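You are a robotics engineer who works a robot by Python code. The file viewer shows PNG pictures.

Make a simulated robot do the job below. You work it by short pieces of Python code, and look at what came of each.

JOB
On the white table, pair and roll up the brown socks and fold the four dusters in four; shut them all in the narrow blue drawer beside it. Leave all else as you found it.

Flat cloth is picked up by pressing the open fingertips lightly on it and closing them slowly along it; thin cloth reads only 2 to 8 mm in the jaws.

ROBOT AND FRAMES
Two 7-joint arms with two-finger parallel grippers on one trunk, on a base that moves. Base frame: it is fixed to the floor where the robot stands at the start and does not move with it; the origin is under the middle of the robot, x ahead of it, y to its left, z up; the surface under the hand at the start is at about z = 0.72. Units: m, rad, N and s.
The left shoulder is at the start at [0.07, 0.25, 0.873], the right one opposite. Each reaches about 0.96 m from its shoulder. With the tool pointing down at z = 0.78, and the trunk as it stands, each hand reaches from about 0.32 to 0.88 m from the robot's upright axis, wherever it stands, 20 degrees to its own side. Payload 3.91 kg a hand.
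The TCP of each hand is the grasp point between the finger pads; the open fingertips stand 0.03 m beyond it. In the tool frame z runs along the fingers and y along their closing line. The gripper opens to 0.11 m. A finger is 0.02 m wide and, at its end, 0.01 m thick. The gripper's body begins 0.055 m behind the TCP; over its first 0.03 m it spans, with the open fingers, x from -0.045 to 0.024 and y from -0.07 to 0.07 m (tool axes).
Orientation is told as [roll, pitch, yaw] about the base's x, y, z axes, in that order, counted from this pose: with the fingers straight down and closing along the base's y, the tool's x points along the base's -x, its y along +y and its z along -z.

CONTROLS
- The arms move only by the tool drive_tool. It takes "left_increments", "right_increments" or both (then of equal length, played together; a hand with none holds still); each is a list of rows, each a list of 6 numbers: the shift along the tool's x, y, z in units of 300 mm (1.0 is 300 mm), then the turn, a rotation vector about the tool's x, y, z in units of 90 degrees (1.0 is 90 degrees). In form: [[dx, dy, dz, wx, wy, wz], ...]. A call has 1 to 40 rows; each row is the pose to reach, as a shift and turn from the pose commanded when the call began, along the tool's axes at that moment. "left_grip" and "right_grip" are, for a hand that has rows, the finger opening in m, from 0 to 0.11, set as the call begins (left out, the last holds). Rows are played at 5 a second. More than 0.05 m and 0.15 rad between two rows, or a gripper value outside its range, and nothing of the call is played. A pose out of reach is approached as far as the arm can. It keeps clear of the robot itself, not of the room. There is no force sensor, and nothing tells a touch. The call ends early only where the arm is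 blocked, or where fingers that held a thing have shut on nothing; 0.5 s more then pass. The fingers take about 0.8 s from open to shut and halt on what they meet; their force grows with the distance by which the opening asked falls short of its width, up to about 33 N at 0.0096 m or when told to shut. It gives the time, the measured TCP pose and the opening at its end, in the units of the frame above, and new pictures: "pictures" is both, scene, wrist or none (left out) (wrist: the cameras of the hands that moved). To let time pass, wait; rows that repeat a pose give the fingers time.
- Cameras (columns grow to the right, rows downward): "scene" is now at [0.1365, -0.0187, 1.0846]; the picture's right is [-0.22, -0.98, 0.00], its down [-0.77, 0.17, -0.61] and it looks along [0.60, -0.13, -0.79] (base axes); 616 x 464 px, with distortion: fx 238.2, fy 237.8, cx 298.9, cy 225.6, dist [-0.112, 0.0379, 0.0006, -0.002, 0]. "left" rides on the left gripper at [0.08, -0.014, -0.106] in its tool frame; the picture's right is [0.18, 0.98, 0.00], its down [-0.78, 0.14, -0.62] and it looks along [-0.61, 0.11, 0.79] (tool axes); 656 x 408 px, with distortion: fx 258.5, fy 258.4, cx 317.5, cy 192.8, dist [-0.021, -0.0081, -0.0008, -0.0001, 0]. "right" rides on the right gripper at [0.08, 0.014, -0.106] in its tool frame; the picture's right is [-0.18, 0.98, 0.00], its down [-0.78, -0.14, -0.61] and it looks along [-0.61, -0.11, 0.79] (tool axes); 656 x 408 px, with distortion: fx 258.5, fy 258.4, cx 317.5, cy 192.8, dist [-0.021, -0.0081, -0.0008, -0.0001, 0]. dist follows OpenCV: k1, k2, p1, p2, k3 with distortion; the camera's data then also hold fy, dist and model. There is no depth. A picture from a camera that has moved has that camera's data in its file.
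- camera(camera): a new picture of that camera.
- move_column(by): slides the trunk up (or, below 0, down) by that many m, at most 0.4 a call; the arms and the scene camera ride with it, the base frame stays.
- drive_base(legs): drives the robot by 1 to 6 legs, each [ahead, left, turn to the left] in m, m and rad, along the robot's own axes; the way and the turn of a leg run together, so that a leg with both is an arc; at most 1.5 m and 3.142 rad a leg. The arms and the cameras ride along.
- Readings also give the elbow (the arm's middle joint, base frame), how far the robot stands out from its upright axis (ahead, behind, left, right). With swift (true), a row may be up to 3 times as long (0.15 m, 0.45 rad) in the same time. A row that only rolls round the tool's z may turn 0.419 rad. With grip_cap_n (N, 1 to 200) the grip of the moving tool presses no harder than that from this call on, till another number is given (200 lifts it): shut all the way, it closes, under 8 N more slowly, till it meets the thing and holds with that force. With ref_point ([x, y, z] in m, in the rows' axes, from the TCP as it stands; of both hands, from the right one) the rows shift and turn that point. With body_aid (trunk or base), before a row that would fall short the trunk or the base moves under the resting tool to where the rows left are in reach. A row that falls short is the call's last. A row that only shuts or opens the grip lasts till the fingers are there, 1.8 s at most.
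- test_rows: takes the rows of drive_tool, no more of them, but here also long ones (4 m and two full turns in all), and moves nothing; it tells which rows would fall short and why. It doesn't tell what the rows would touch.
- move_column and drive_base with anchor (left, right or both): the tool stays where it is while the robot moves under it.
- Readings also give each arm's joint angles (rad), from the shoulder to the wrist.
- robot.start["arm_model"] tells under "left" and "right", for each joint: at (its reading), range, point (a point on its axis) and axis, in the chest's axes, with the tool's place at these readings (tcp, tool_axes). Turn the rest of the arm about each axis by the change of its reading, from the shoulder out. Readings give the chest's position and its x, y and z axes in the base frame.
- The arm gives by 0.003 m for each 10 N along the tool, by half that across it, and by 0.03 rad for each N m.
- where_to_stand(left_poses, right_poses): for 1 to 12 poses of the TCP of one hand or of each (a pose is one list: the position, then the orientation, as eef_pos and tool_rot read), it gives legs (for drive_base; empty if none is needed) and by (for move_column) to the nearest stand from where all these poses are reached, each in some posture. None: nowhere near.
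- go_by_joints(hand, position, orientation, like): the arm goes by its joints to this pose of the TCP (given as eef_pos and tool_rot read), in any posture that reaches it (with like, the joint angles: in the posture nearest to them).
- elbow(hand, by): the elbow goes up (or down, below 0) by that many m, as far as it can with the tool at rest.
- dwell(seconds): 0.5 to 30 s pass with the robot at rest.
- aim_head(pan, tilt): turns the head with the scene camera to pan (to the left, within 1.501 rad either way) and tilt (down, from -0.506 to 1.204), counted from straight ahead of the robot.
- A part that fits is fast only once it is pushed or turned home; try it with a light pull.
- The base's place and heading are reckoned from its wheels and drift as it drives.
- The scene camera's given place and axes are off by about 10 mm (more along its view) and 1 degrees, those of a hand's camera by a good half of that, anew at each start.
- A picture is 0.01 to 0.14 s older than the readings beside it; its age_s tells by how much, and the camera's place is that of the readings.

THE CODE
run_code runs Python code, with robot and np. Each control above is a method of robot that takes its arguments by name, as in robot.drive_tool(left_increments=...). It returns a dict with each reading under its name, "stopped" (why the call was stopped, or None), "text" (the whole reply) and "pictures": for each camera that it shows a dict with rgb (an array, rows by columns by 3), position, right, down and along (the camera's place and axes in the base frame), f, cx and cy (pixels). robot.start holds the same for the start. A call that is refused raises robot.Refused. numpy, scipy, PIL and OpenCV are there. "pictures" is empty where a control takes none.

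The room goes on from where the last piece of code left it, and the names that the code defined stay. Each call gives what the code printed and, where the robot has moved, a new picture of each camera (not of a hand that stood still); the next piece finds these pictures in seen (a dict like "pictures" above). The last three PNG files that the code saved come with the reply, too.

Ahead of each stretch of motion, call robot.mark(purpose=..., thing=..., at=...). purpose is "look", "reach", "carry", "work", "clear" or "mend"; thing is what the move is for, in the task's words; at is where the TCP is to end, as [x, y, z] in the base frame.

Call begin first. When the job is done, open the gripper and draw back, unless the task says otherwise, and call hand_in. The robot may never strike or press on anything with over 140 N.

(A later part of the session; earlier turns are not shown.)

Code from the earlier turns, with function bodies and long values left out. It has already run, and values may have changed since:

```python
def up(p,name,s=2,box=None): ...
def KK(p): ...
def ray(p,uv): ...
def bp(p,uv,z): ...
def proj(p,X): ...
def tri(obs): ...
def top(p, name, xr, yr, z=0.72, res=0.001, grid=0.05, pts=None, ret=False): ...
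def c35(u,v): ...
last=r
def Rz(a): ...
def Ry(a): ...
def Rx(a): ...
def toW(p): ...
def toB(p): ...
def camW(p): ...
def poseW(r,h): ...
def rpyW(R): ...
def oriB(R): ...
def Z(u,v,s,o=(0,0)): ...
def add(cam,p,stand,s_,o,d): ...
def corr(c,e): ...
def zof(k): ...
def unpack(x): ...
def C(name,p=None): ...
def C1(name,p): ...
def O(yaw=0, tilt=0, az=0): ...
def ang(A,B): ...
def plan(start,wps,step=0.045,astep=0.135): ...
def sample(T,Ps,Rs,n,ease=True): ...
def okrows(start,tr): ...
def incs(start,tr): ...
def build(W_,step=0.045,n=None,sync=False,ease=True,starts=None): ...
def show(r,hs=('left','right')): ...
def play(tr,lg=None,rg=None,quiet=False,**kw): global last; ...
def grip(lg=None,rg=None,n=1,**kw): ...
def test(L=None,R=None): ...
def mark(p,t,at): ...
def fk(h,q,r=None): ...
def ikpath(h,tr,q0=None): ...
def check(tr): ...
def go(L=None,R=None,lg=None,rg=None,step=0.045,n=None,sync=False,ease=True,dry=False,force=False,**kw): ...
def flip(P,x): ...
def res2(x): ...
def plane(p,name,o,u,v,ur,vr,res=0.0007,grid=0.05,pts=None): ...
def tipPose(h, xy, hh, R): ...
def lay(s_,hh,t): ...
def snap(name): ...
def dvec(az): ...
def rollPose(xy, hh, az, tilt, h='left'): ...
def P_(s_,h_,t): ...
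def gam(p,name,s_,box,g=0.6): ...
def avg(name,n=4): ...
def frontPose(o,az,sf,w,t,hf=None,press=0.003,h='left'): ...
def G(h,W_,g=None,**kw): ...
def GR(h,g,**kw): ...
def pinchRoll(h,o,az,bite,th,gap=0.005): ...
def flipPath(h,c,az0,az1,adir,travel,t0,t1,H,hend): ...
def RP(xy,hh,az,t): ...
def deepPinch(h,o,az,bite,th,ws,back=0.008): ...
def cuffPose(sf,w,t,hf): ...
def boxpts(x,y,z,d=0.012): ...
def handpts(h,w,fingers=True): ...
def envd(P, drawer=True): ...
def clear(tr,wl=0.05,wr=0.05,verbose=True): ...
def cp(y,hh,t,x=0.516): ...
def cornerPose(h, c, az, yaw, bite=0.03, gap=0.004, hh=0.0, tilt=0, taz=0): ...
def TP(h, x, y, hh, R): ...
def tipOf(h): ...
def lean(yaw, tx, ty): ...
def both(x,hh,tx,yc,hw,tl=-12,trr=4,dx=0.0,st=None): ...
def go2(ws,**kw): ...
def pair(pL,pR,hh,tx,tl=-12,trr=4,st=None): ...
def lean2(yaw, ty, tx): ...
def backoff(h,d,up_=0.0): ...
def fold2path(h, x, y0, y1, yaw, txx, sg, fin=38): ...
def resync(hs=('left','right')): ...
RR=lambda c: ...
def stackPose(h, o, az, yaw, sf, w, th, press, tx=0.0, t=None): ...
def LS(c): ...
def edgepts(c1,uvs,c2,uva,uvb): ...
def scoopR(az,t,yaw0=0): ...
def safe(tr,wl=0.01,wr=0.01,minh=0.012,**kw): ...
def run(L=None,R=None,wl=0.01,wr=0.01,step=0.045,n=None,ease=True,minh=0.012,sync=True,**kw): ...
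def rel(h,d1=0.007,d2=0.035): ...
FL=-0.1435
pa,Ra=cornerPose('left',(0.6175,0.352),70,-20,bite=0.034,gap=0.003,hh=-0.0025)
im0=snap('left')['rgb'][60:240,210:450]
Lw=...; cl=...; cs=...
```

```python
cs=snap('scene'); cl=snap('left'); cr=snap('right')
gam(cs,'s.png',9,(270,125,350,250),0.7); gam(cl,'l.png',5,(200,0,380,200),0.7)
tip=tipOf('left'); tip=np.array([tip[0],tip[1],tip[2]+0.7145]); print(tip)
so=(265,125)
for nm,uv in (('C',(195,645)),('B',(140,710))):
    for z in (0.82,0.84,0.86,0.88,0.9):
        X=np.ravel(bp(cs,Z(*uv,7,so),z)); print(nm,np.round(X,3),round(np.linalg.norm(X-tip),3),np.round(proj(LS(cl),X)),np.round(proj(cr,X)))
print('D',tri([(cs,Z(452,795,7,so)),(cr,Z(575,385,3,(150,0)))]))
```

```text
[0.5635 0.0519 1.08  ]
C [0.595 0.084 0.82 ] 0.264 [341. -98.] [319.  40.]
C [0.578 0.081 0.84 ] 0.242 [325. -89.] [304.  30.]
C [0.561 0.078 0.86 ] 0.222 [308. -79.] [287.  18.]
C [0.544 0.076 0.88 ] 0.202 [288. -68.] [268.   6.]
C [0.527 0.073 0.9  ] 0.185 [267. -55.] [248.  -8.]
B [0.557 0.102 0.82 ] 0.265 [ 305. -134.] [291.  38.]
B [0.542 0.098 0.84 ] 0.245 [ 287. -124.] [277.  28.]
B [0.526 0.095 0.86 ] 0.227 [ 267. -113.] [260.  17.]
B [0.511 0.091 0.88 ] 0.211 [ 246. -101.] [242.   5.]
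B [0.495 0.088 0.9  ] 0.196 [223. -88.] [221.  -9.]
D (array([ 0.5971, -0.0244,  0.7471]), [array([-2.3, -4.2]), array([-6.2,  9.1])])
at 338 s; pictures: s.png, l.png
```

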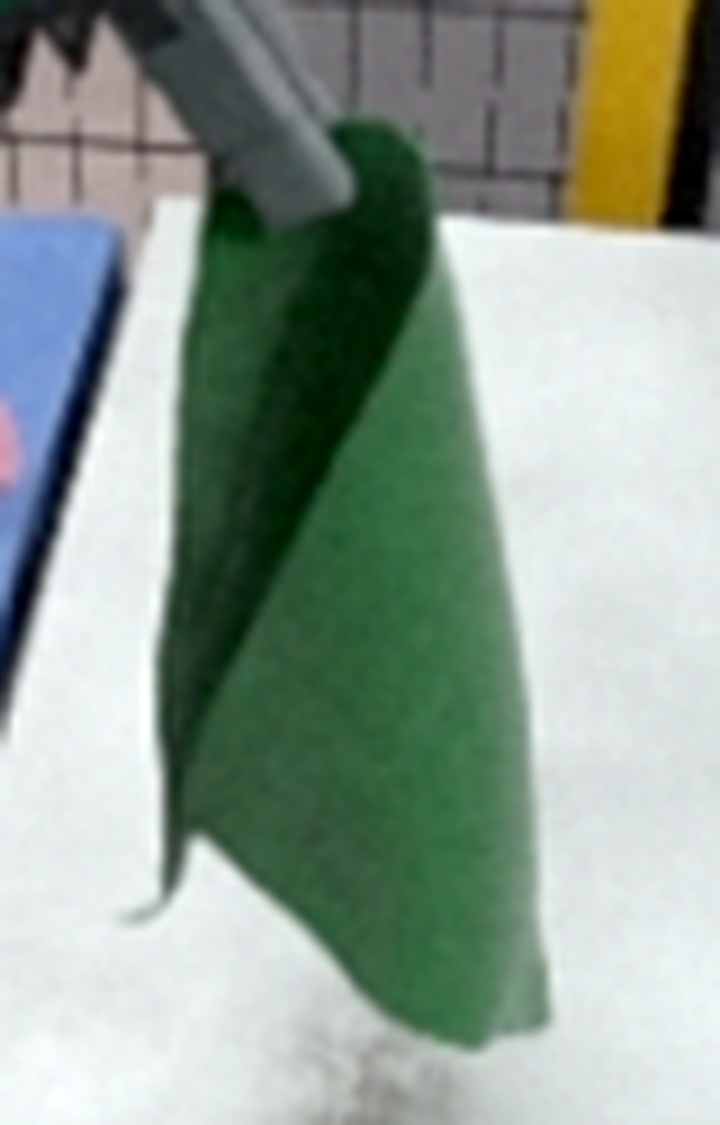

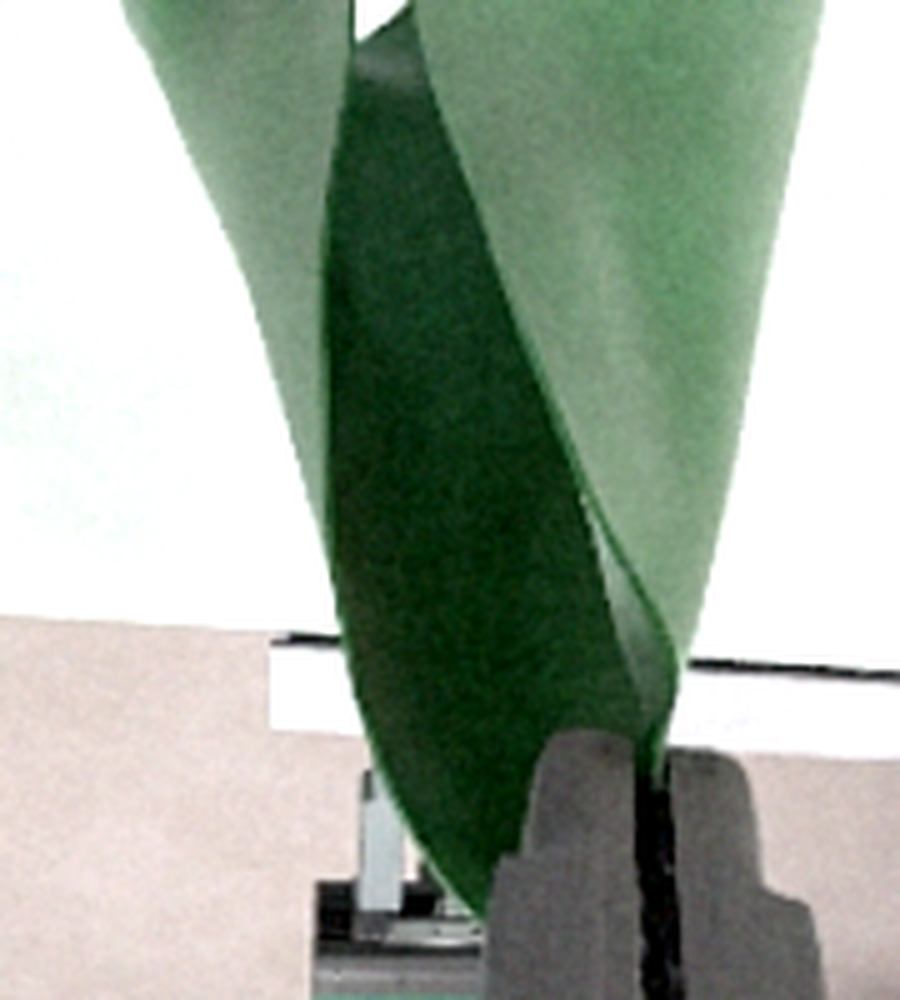

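```python
Lw=[TP('left',0.563,0.052,0.365,O(-40,20,325)),(*TP('left',0.563,0.04,0.365,O(8,12,350)),0.01)]
mark('work','green duster: turn a free corner to the right hand',Lw[-1][0])
run(L=Lw,wr=0.05)
import time
def settle(n=2):
    for i in range(n): robot.camera(camera='scene')
cs=snap('scene'); cr=snap('right'); cl=snap('left')
up(cs,'s.png',7,(265,125,420,255)); up(cr,'r.png',3,(150,0,480,200)); up(cl,'l.png',3,(180,0,480,200))
```

```text
hands 0.233 @ 13 | body-env L,R [0.424 0.204] [0 0] | all-env L,R [0.366 0.196] [0 0] n 14
left p [0.5565 0.0342 1.1186] err [-1.9 -0.9  0.8] [0.006 0.001 0.002] w 0.0026 q [1.887, 0.433, -1.522, 1.787, 1.691, -1.609, 1.504] elb [0.42 0.4  1.26]
t 342.1 stopped None chest z 1.1427
at 344 s; pictures: scene, left, s.png, r.png, l.png
```

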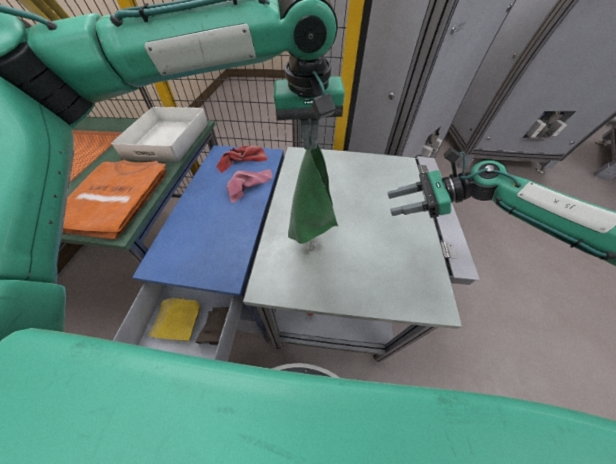

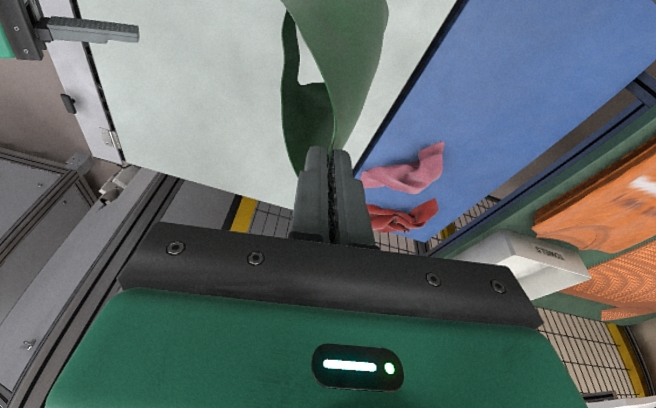

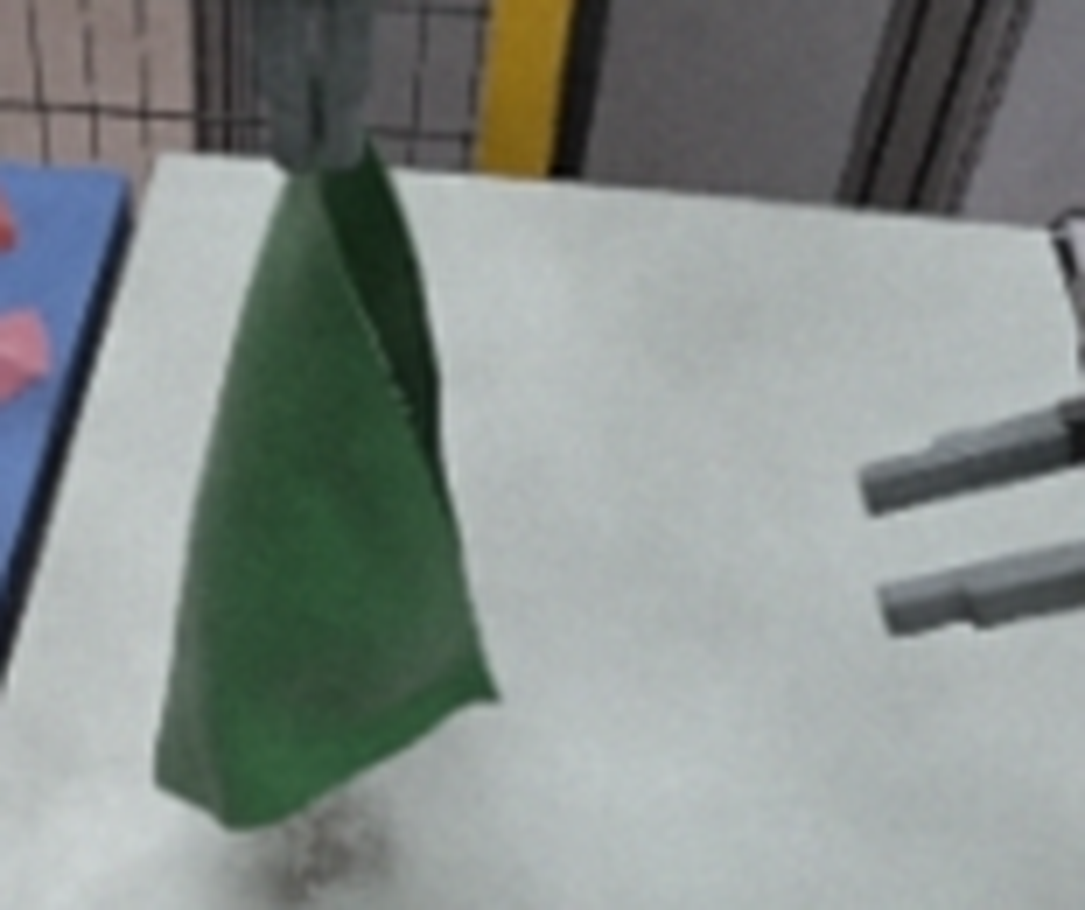

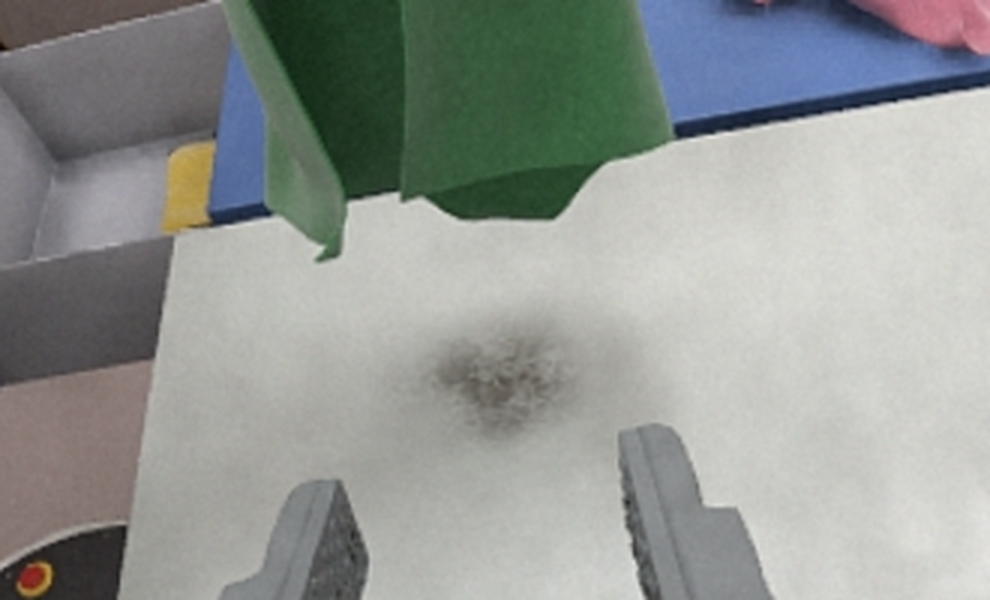

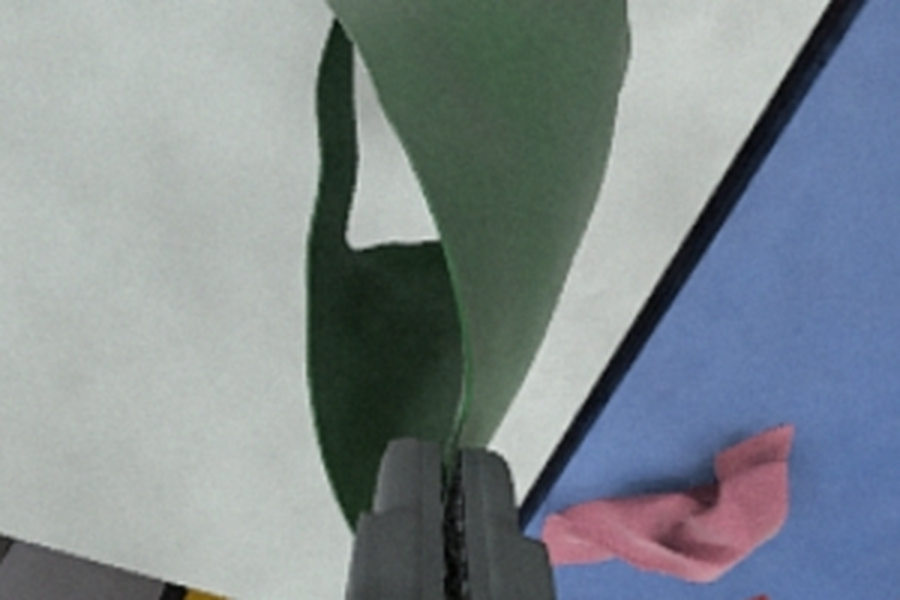

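```python
for i in range(3): cs=snap('scene'); cr=snap('right')
up(cs,'s.png',12,(300,190,360,250)); up(cr,'r.png',8,(215,20,315,110))
B_,e=tri([(cs,Z(498,698,7,so)),(cr,Z(318,260,3,(150,0)))]); print(B_,e)
tip=tipOf('left'); tip=np.array([tip[0],tip[1],tip[2]+0.7145]); print(np.linalg.norm(B_-tip))
print(edgepts(cr,[Z(u,v,3,(150,0)) for u,v in ((340,255),(345,205),(315,140),(280,75),(240,0))],cs,Z(490,680,7,so),Z(410,420,7,so)))
print(edgepts(cr,[Z(u,v,3,(150,0)) for u,v in ((325,245),(268,208))],cs,Z(470,703,7,so),Z(300,805,7,so)))
for z in (0.85,0.87,0.89): X=np.ravel(bp(cr,Z(402,200,3,(150,0)),z)); print('C',np.round(X,3),np.linalg.norm(X-tip))
```

```text
[ 0.5318 -0.0417  0.8754] [array([0.8, 1.2]), array([ 1.7, -3.5])]
0.22210439765986514
[array([ 0.5357, -0.0401,  0.8706]), array([ 0.5421, -0.0342,  0.884 ]), array([ 0.5396, -0.0288,  0.9034]), array([ 0.536 , -0.0242,  0.9212]), array([ 0.5324, -0.0194,  0.9396])]
[array([ 0.6966, -0.5369,  1.2807]), array([ 0.7521, -0.6387,  1.3317])]
C [0.552 0.007 0.85 ] 0.23209585709412364
C [ 0.557 -0.019  0.87 ] 0.21772947065565978
C [ 0.562 -0.045  0.89 ] 0.2077543555303473
at 347 s; pictures: s.png, r.png
```

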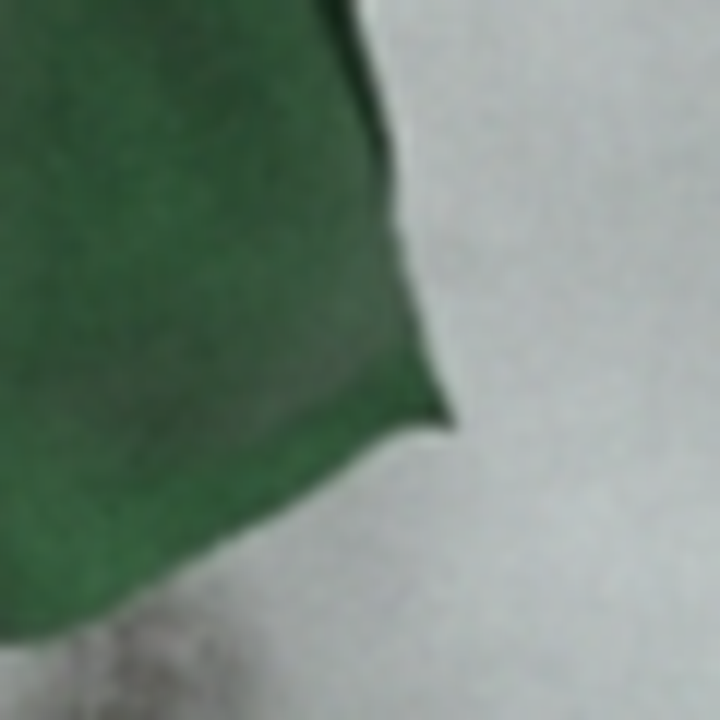

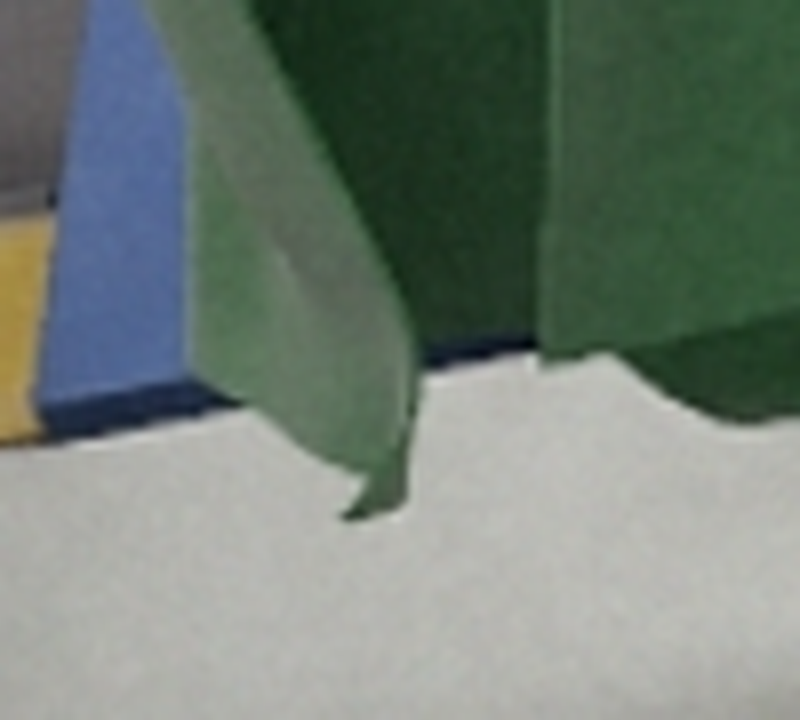

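```python
B_,e=tri([(cs,Z(455,430,12,(300,190))),(cr,Z(342,517,8,(215,20)))]); print(B_,e)
Rc=O(-90,72,90); tipC=np.array([0.532,B_[1]+0.024,B_[2]+0.002]); pC=tipC-0.03*Rc[:,2]
mark('reach','second corner of the green duster',pC)
run(R=[(pC-0.05*Rc[:,2],Rc,0.035),(pC,Rc,0.018)],rg=0.034,wr=0.034)
cr=snap('right'); cs=snap('scene'); up(cr,'r.png',4,(190,20,450,240)); up(cs,'s.png',8,(275,160,400,260))
```

```text
[ 0.532  -0.0442  0.8759] [array([0., 0.]), array([ 0., -0.])]
hands 0.146 @ 7 | body-env L,R [0.446 0.145] [0 7] | all-env L,R [0.369 0.145] [0 7] n 8
right p [ 0.5321 -0.048   0.8892] err [0.1 0.7 2. ] [ 0.001 -0.    -0.001] w 0.034 q [1.114, 0.827, -1.492, 1.852, -0.712, 0.532, -1.36] elb [ 0.33 -0.53  1.02]
t 348.5 stopped None chest z 1.1411
at 349 s; pictures: scene, right, r.png, s.png
```

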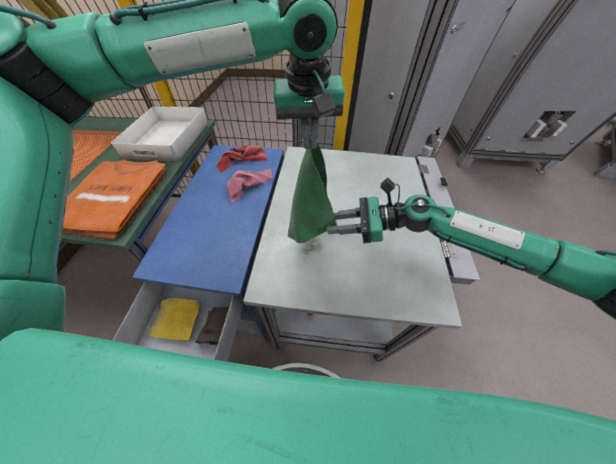

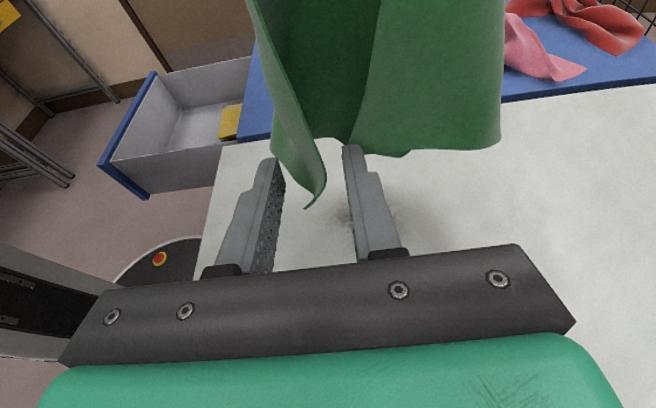

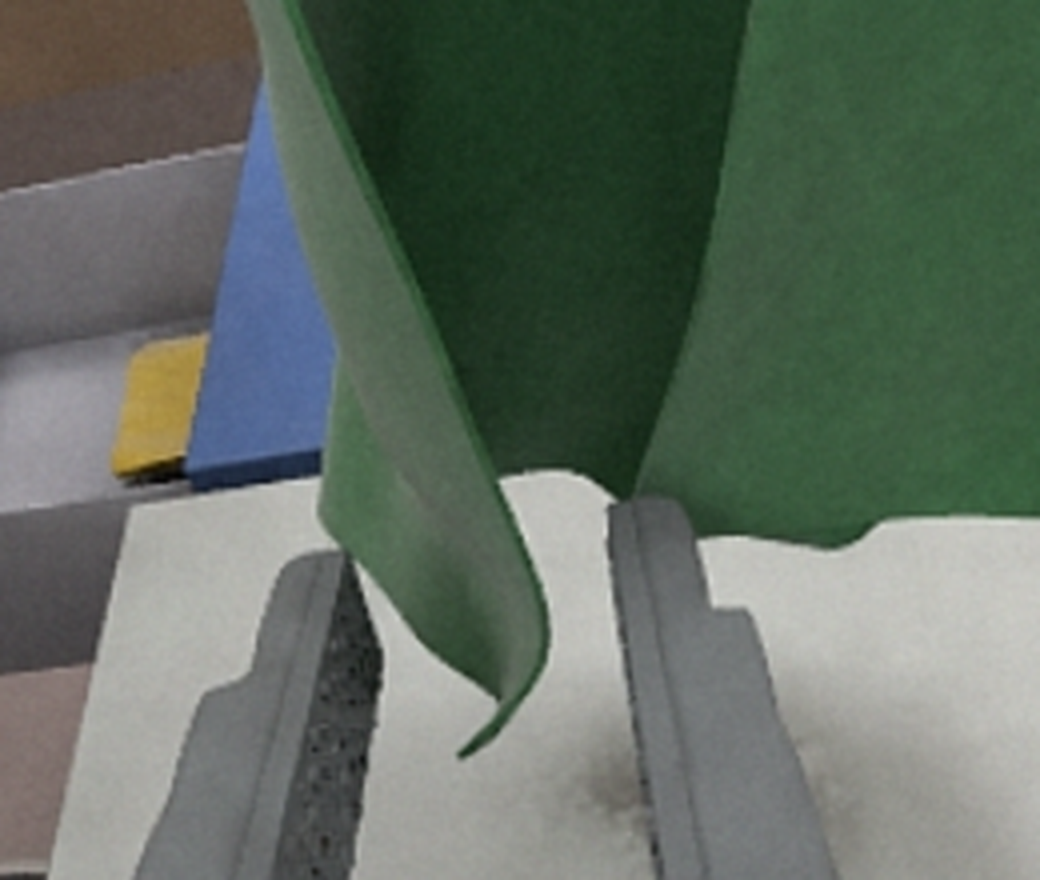

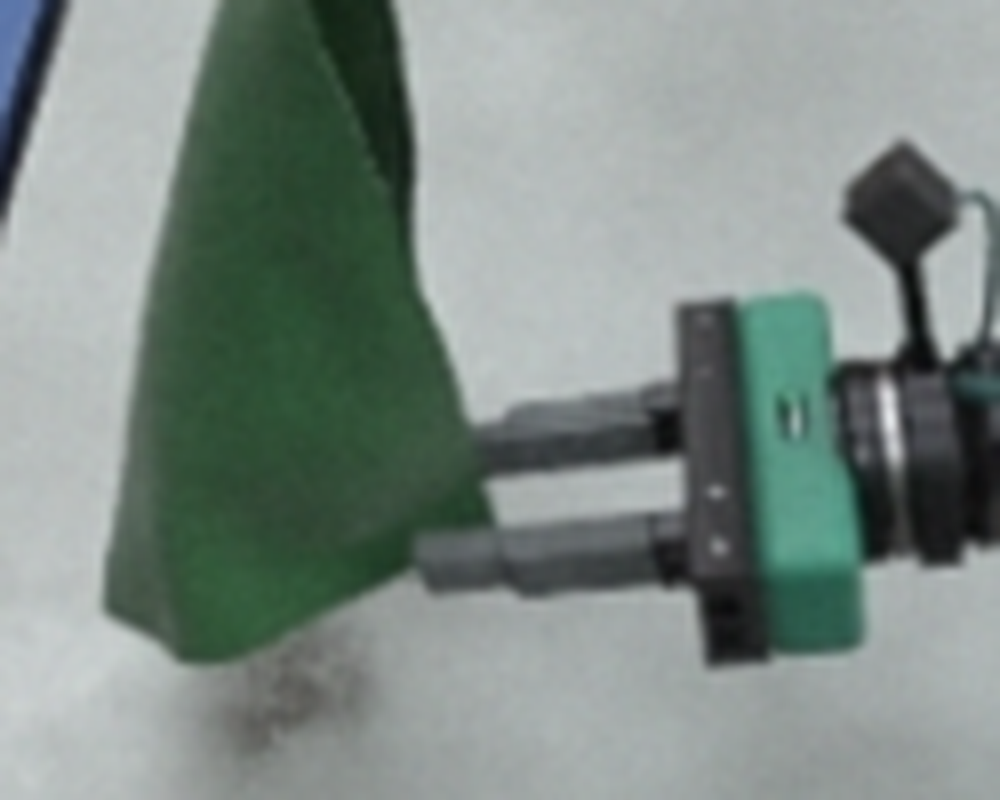

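```python
grip(rg=0.0,grip_cap_n=20)
def pr2(pL,pR,hh,tx,yl,tl,trr,st=None,yr=-90):
    a=TP('left',pL[0],pL[1],hh,lean(yl,tx,tl)); b=TP('right',pR[0],pR[1],hh,lean(yr,tx,trr))
    return ((*a,st),(*b,st)) if st else (a,b)
def seq(ws,**kw): return run(L=[w[0] for w in ws],R=[w[1] for w in ws],**kw)
def tipd(tr): return [round(float(np.linalg.norm(a[0]+0.03*a[1][:,2]-b[0]-0.03*b[1][:,2]+[0,0.006,-0.009])),3) for a,b in zip(tr['left'],tr['right'])]
S1=[(TP('left',0.515,0.075,0.33,lean(45,6,-14)),TP('right',0.50,-0.09,0.225,lean(-90,0,48))),pr2((0.455,0.104),(0.455,-0.114),0.275,0,75,-24,24)]
S2=[pr2((0.46,0.106),(0.46,-0.116),0.235,0,75,-20,18,0.025),pr2((0.50,0.107),(0.50,-0.117),0.195,-4,76,-16,10,0.03),pr2((0.56,0.107),(0.56,-0.117),0.145,-6,78,-16,8,0.035),pr2((0.618,0.107),(0.618,-0.117),0.10,0,78,-16,8,0.03)]
S3=[pr2((0.57,0.107),(0.57,-0.117),0.09,12,74,-16,10,0.03),pr2((0.51,0.107),(0.51,-0.117),0.06,27,70,-16,12,0.03),pr2((0.465,0.107),(0.465,-0.117),0.014,36,66,-16,14,0.015)]
tr=go2(S1+S2+S3,dry=True); clear(tr); print(tipd(tr)[:12])
for h in tr:
    o=ikpath(h,tr[h]); print(h,np.round(o[-1][0],2),max(a[1] for a in o),np.round(o[-1][2],2))
```

```text
right p [ 0.5315 -0.0482  0.8888] err [-0.5  0.5  1.6] [ 0.002 -0.001 -0.002] w 0.0019 q [1.112, 0.829, -1.492, 1.854, -0.716, 0.531, -1.36] elb [ 0.33 -0.53  1.02]
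t 351.1 stopped None chest z 1.1411
28 right hand would fall short: row 27, 28 (row 27: joint 5 at its end (1 is at the shoulder); short by 0.005 m and 0.017 rad; another posture of the arm reaches the last pose; with body_aid the robot looks for a place from which the rows are in reach)
hands 0.071 @ 15 | body-env L,R [0.043 0.029] [27 27] | all-env L,R [-0.001 -0.011] [27 27] n 28
[0.209, 0.201, 0.196, 0.195, 0.196, 0.196, 0.199, 0.204, 0.212, 0.217, 0.22, 0.222]
left [ 1.09  0.8  -1.83  2.26  0.23 -1.12  2.88] 0.00010857446924640079 [0.33 0.52 1.  ]
right [ 0.83  0.83 -1.55  2.25 -2.86  1.19 -0.06] 0.012080741406193599 [ 0.28 -0.53  0.95]
at 351 s; pictures: scene, right
```

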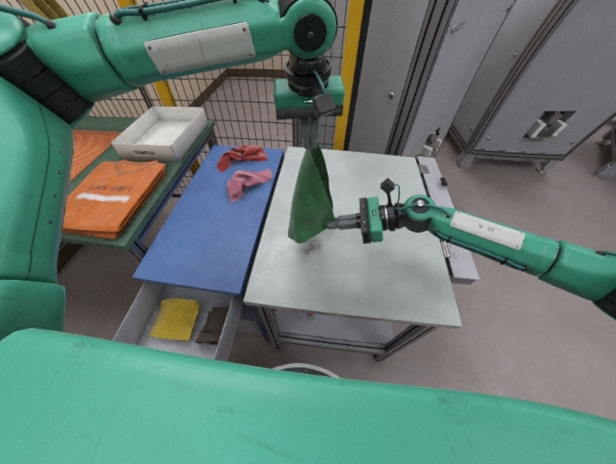

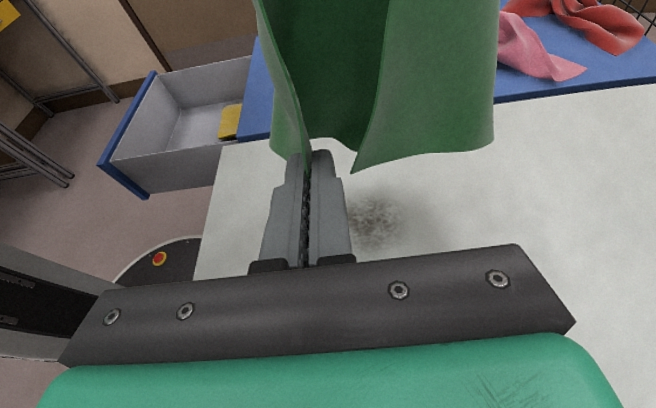

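```python
mark('work','green duster: stretch its edge',S1[-1][0][0])
seq(S1,step=0.035)
for i in range(2): cs=snap('scene')
cr=snap('right'); cl=snap('left')
plane(cs,'p.png',(0.455,0,0),(0,-1,0),(0,0,1),(-0.18,0.20),(0.70,1.06),res=0.0005,grid=0.02)
up(np.hstack([cl['rgb'][0:240,230:430],cr['rgb'][0:240,210:410]]),'h.png',3)
```

```text
hands 0.125 @ 9 | body-env L,R [0.335 0.152] [10  0] | all-env L,R [0.277 0.152] [10  0] n 11
left p [0.4548 0.1085 1.0263] err [-1.8 -1.7  0.4] [ 0.004  0.003 -0.001] w 0.0026 q [1.698, 0.864, -1.536, 2.189, 1.819, -1.227, 2.621] elb [0.34 0.54 1.18]
right p [ 0.4539 -0.1252  1.0182] err [-1.1  1.   1.3] [ 0.002 -0.008 -0.004] w 0.0019 q [2.016, 0.871, -1.927, 2.208, -1.215, 0.997, -0.351] elb [ 0.32 -0.55  1.25]
t 354.7 stopped None chest z 1.1409
at 356 s; pictures: scene, right, left, p.png, h.png
```

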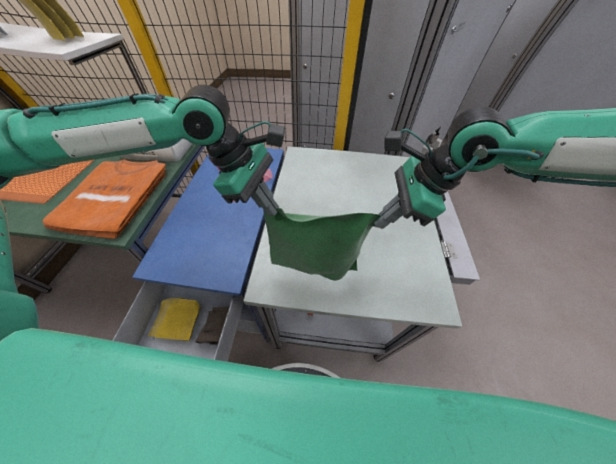

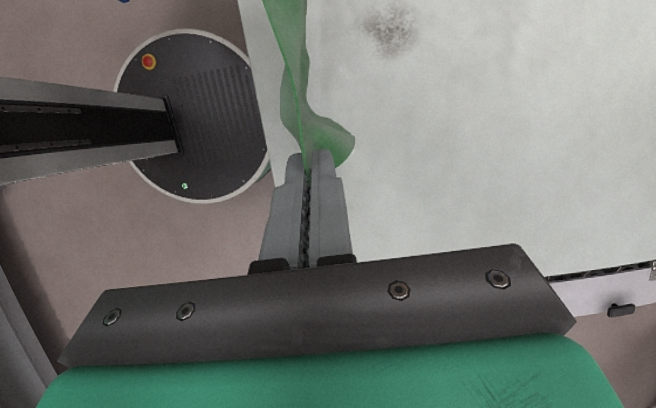

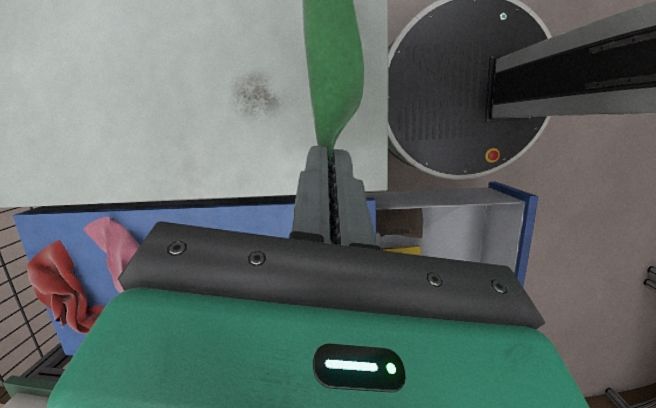

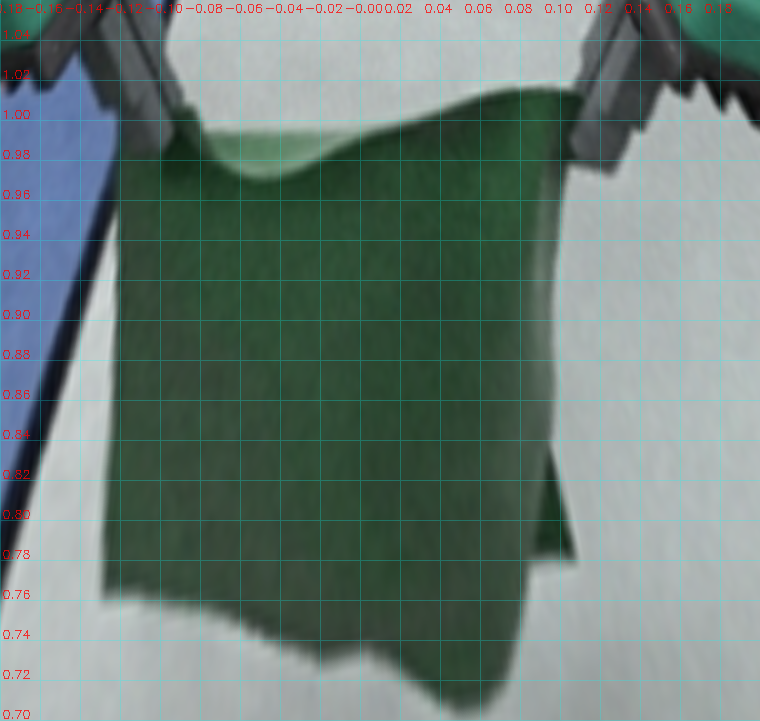

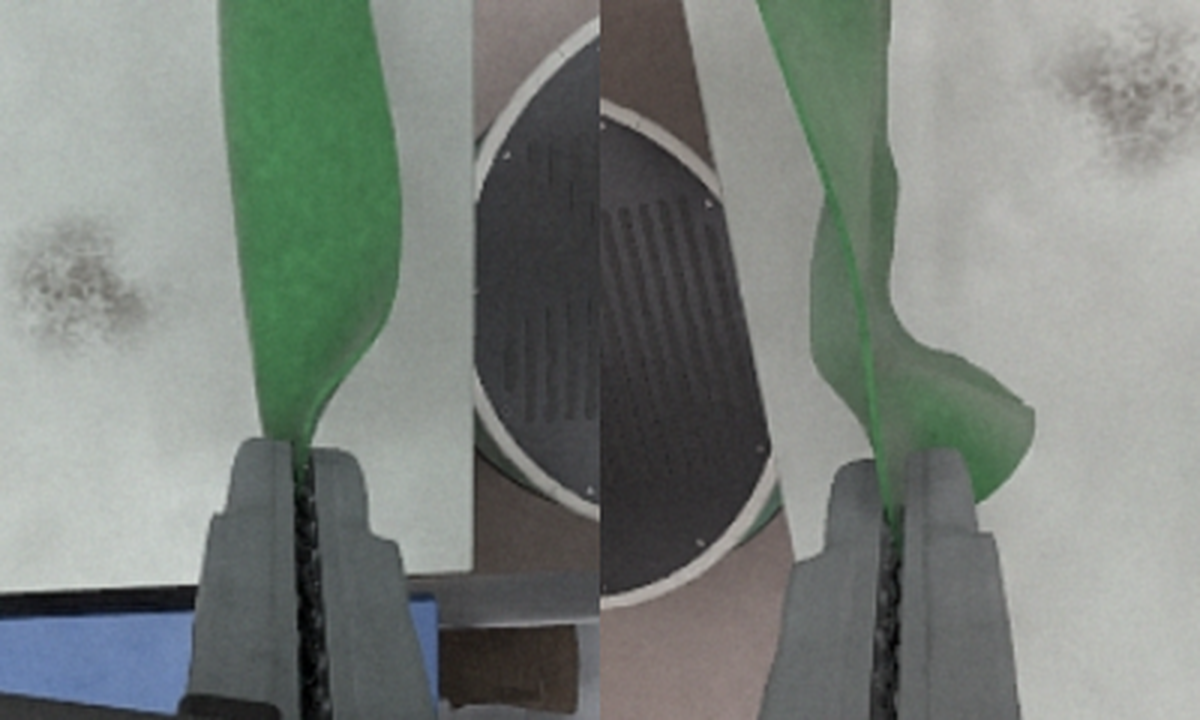

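```python
seq([pr2((0.452,0.108),(0.452,-0.115),0.262,0,80,-12,2,0.02)])
for i in range(2): cs=snap('scene')
cr=snap('right'); cl=snap('left')
plane(cs,'p.png',(0.452,0,0),(0,-1,0),(0,0,1),(-0.18,0.20),(0.68,1.04),res=0.0005,grid=0.02)
up(np.hstack([cl['rgb'][0:240,230:430],cr['rgb'][0:240,210:410]]),'h.png',3)
```

```text
hands 0.046 @ 3 | body-env L,R [0.337 0.336] [0 0] | all-env L,R [0.267 0.26 ] [3 3] n 4
left p [0.4519 0.1079 1.0152] err [-1.7 -0.3  0.4] [-0.    -0.003 -0.002] w 0.0026 q [1.758, 0.761, -1.602, 2.176, 1.765, -1.367, 2.805] elb [0.37 0.51 1.2 ]
right p [ 0.4508 -0.1157  1.0074] err [-1.2  0.3  0.9] [ 0.002 -0.005 -0.001] w 0.0019 q [2.105, 0.616, -2.0, 2.159, -1.258, 1.223, -0.169] elb [ 0.37 -0.47  1.31]
t 358.0 stopped None chest z 1.142
at 359 s; pictures: scene, right, left, p.png, h.png
```

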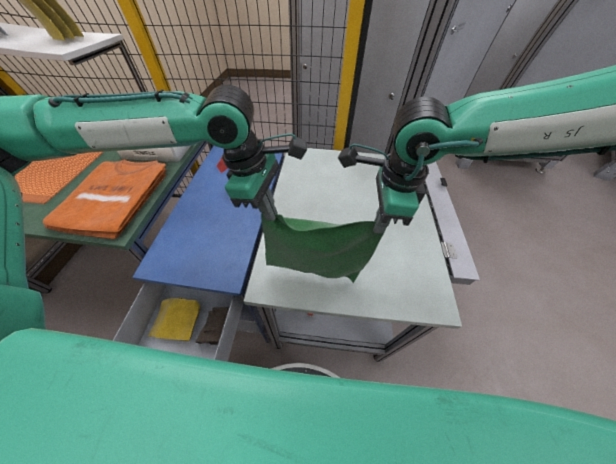

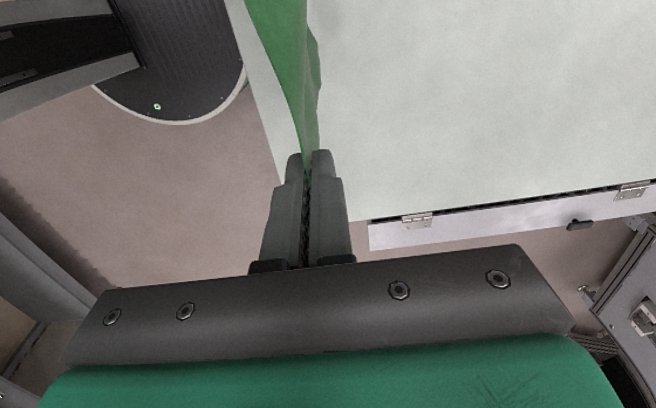

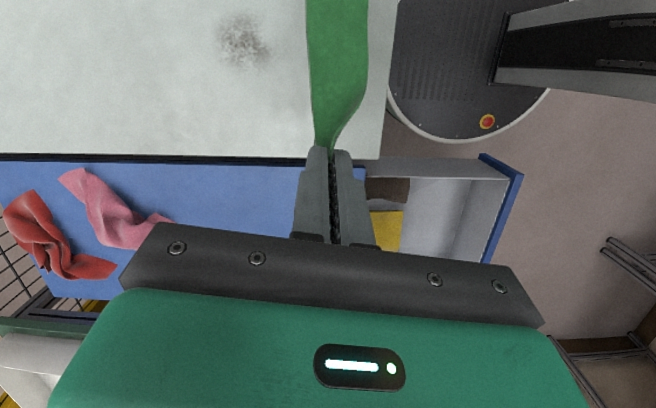

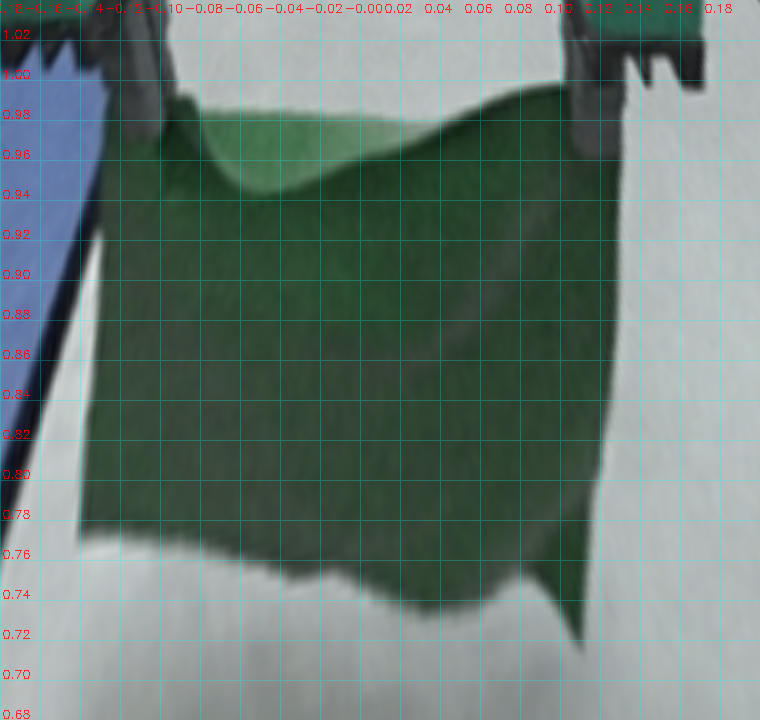

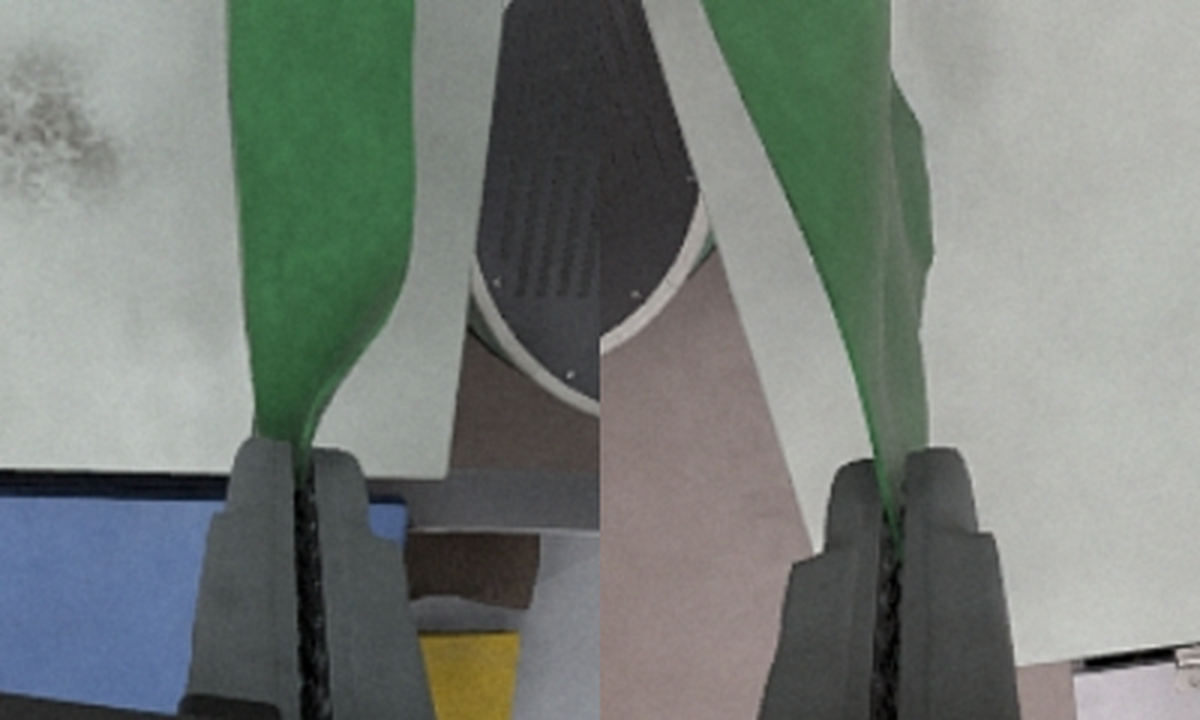

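```python
S2=[pr2((0.456,0.110),(0.456,-0.117),0.232,0,80,-14,3,0.02),pr2((0.50,0.111),(0.50,-0.118),0.192,-4,80,-15,4,0.03),pr2((0.56,0.111),(0.56,-0.118),0.142,-6,80,-16,4,0.035),pr2((0.615,0.111),(0.615,-0.118),0.098,0,80,-16,4,0.03)]
mark('work','green duster: lay half of it flat for the first fold',S2[-1][0][0])
seq(S2)
cs=avg('scene',2); cr=snap('right'); cl=snap('left')
top(cs,'ts.png',(0.38,0.70),(-0.2,0.2),z=0.717,res=0.0004,grid=0.02); up(cr,'r.png',1.5); up(cl,'l.png',1.5)
```

```text
hands 0.048 @ 0 | body-env L,R [0.172 0.178] [9 9] | all-env L,R [0.102 0.096] [9 9] n 10
left p [0.6146 0.1123 0.8505] err [-2.  -1.   0.2] [ 0.001  0.001 -0.002] w 0.0026 q [1.471, 0.623, -1.703, 1.639, 1.627, -1.148, 2.377] elb [0.41 0.47 1.11]
right p [ 0.6148 -0.1194  0.8435] err [-0.2  0.7  1.1] [ 0.004 -0.007 -0.001] w 0.0019 q [1.744, 0.471, -2.101, 1.62, -1.395, 1.049, -0.51] elb [ 0.43 -0.42  1.2 ]
t 361.1 stopped None chest z 1.1419
at 361 s; pictures: scene, right, left, ts.png, r.png, l.png
```

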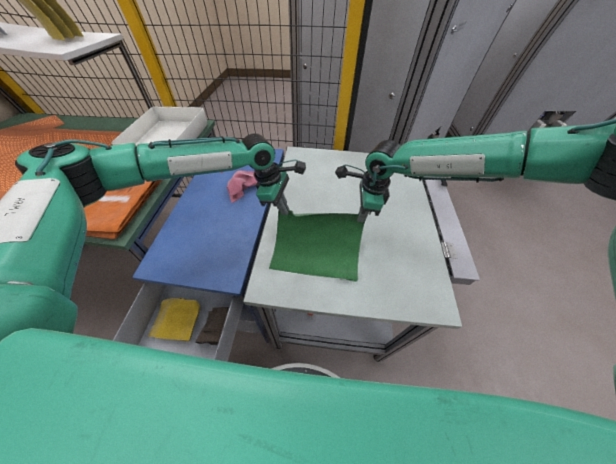

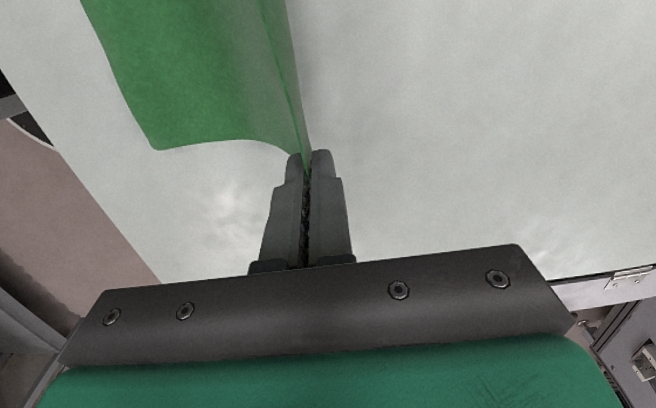

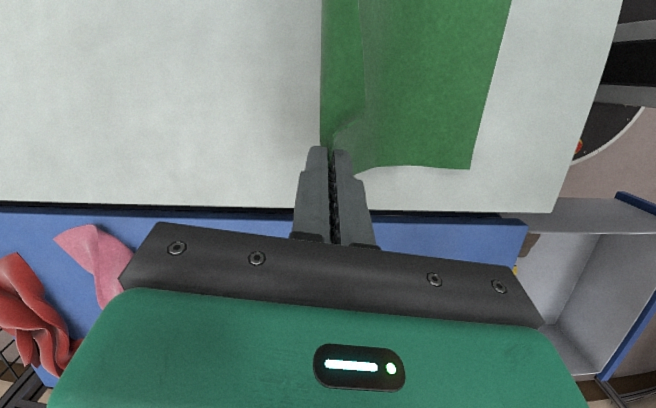

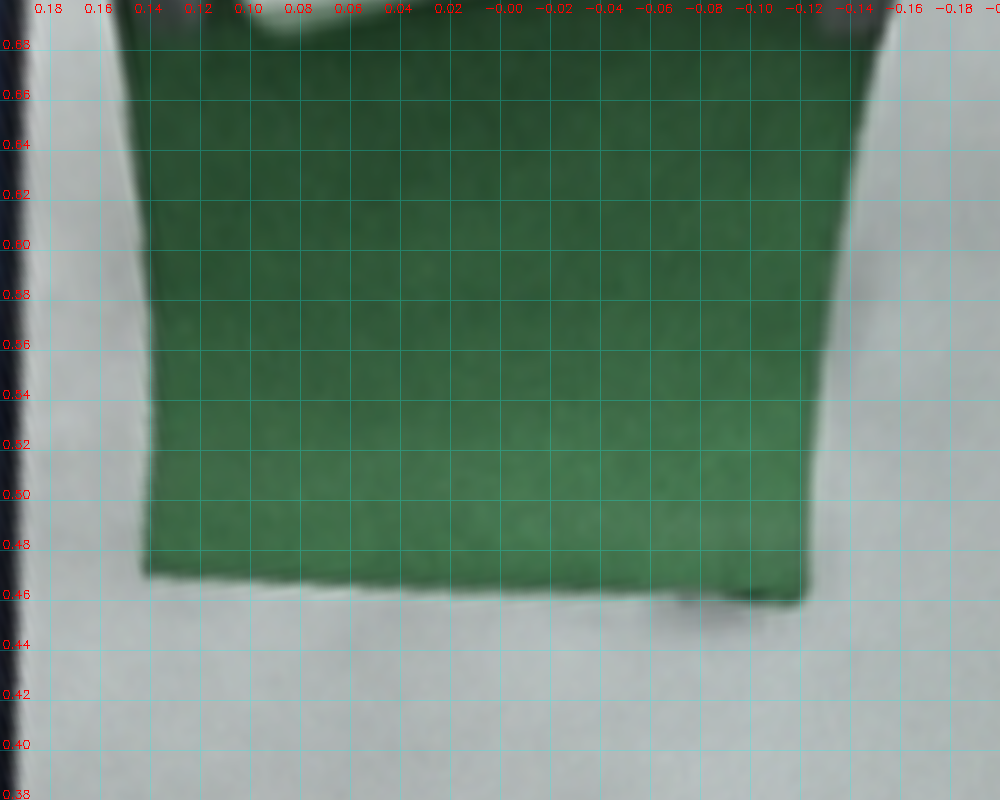

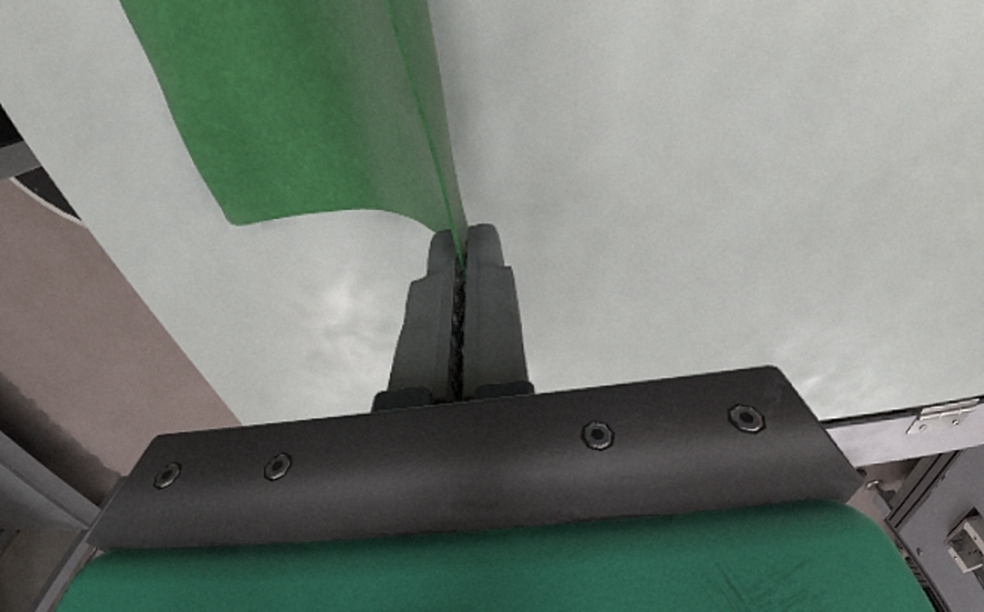

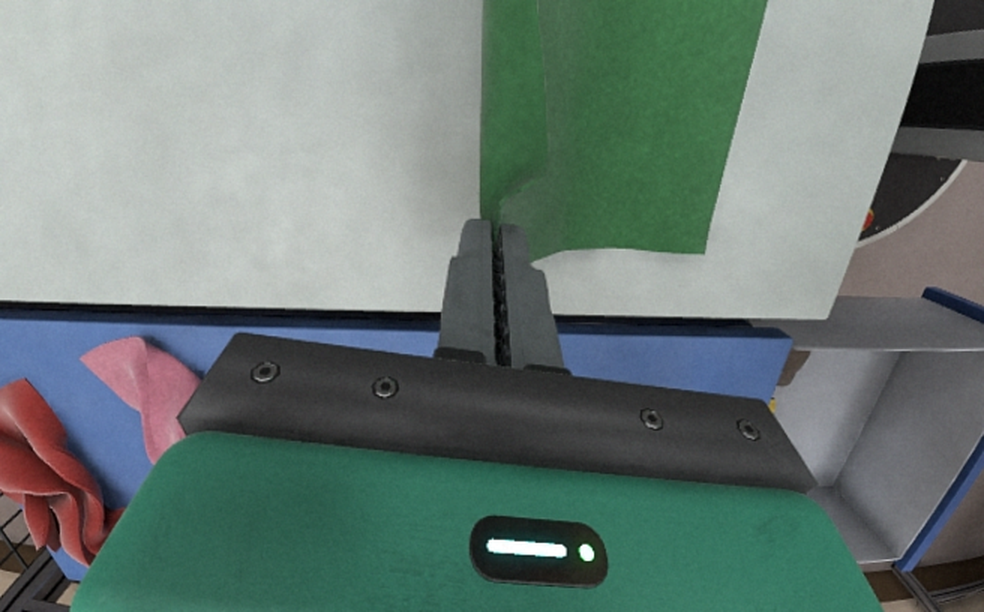

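```python
eL=np.array([0.490,0.120]); eR=np.array([0.479,-0.113])
S3=[pr2(eL+[0.09,-0.004],eR+[0.096,-0.003],0.094,11,78,-25,4,0.03),pr2(eL+[0.038,-0.001],eR+[0.042,0],0.068,24,75,-30,2,0.03),pr2(eL+[0.0,0],eR+[0.0,0],0.036,32,72,-32,0,0.02)]
S4=[pr2(eL,eR,0.016,35,72,-32,0,0.012)]
tr=go2(S3+S4,dry=True); clear(tr); print(tipd(tr))
mark('work','green duster: first fold',S4[-1][0][0])
if 'every row' in check(tr):
    seq(S3)
    cs=avg('scene',2); cr=snap('right'); cl=snap('left')
    top(cs,'ts.png',(0.38,0.70),(-0.2,0.2),z=0.719,res=0.0004,grid=0.02); up(cr,'r.png',3,(150,0,480,260)); up(cl,'l.png',3,(150,0,480,260))
```

```text
10 every row is in reach
hands 0.072 @ 0 | body-env L,R [0.024 0.044] [9 9] | all-env L,R [-0.003 -0.006] [9 9] n 10
[0.23, 0.232, 0.232, 0.232, 0.232, 0.233, 0.233, 0.233, 0.233, 0.233]
hands 0.072 @ 0 | body-env L,R [0.048 0.069] [7 7] | all-env L,R [0.031 0.026] [7 7] n 8
left p [0.4764 0.129  0.7824] err [-1.7 -0.9  1.3] [-0.002  0.001 -0.   ] w 0.0026 q [1.075, 0.977, -1.703, 2.197, 0.499, -0.66, 2.707] elb [0.28 0.57 1.02]
right p [ 0.4631 -0.1116  0.777 ] err [0.  1.4 1.1] [ 0.002 -0.     0.002] w 0.0019 q [1.583, 0.469, -2.253, 2.224, -2.578, 1.274, 0.534] elb [ 0.44 -0.42  1.13]
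t 363.2 stopped None chest z 1.1416
at 363 s; pictures: scene, right, left, ts.png, r.png, l.png
```

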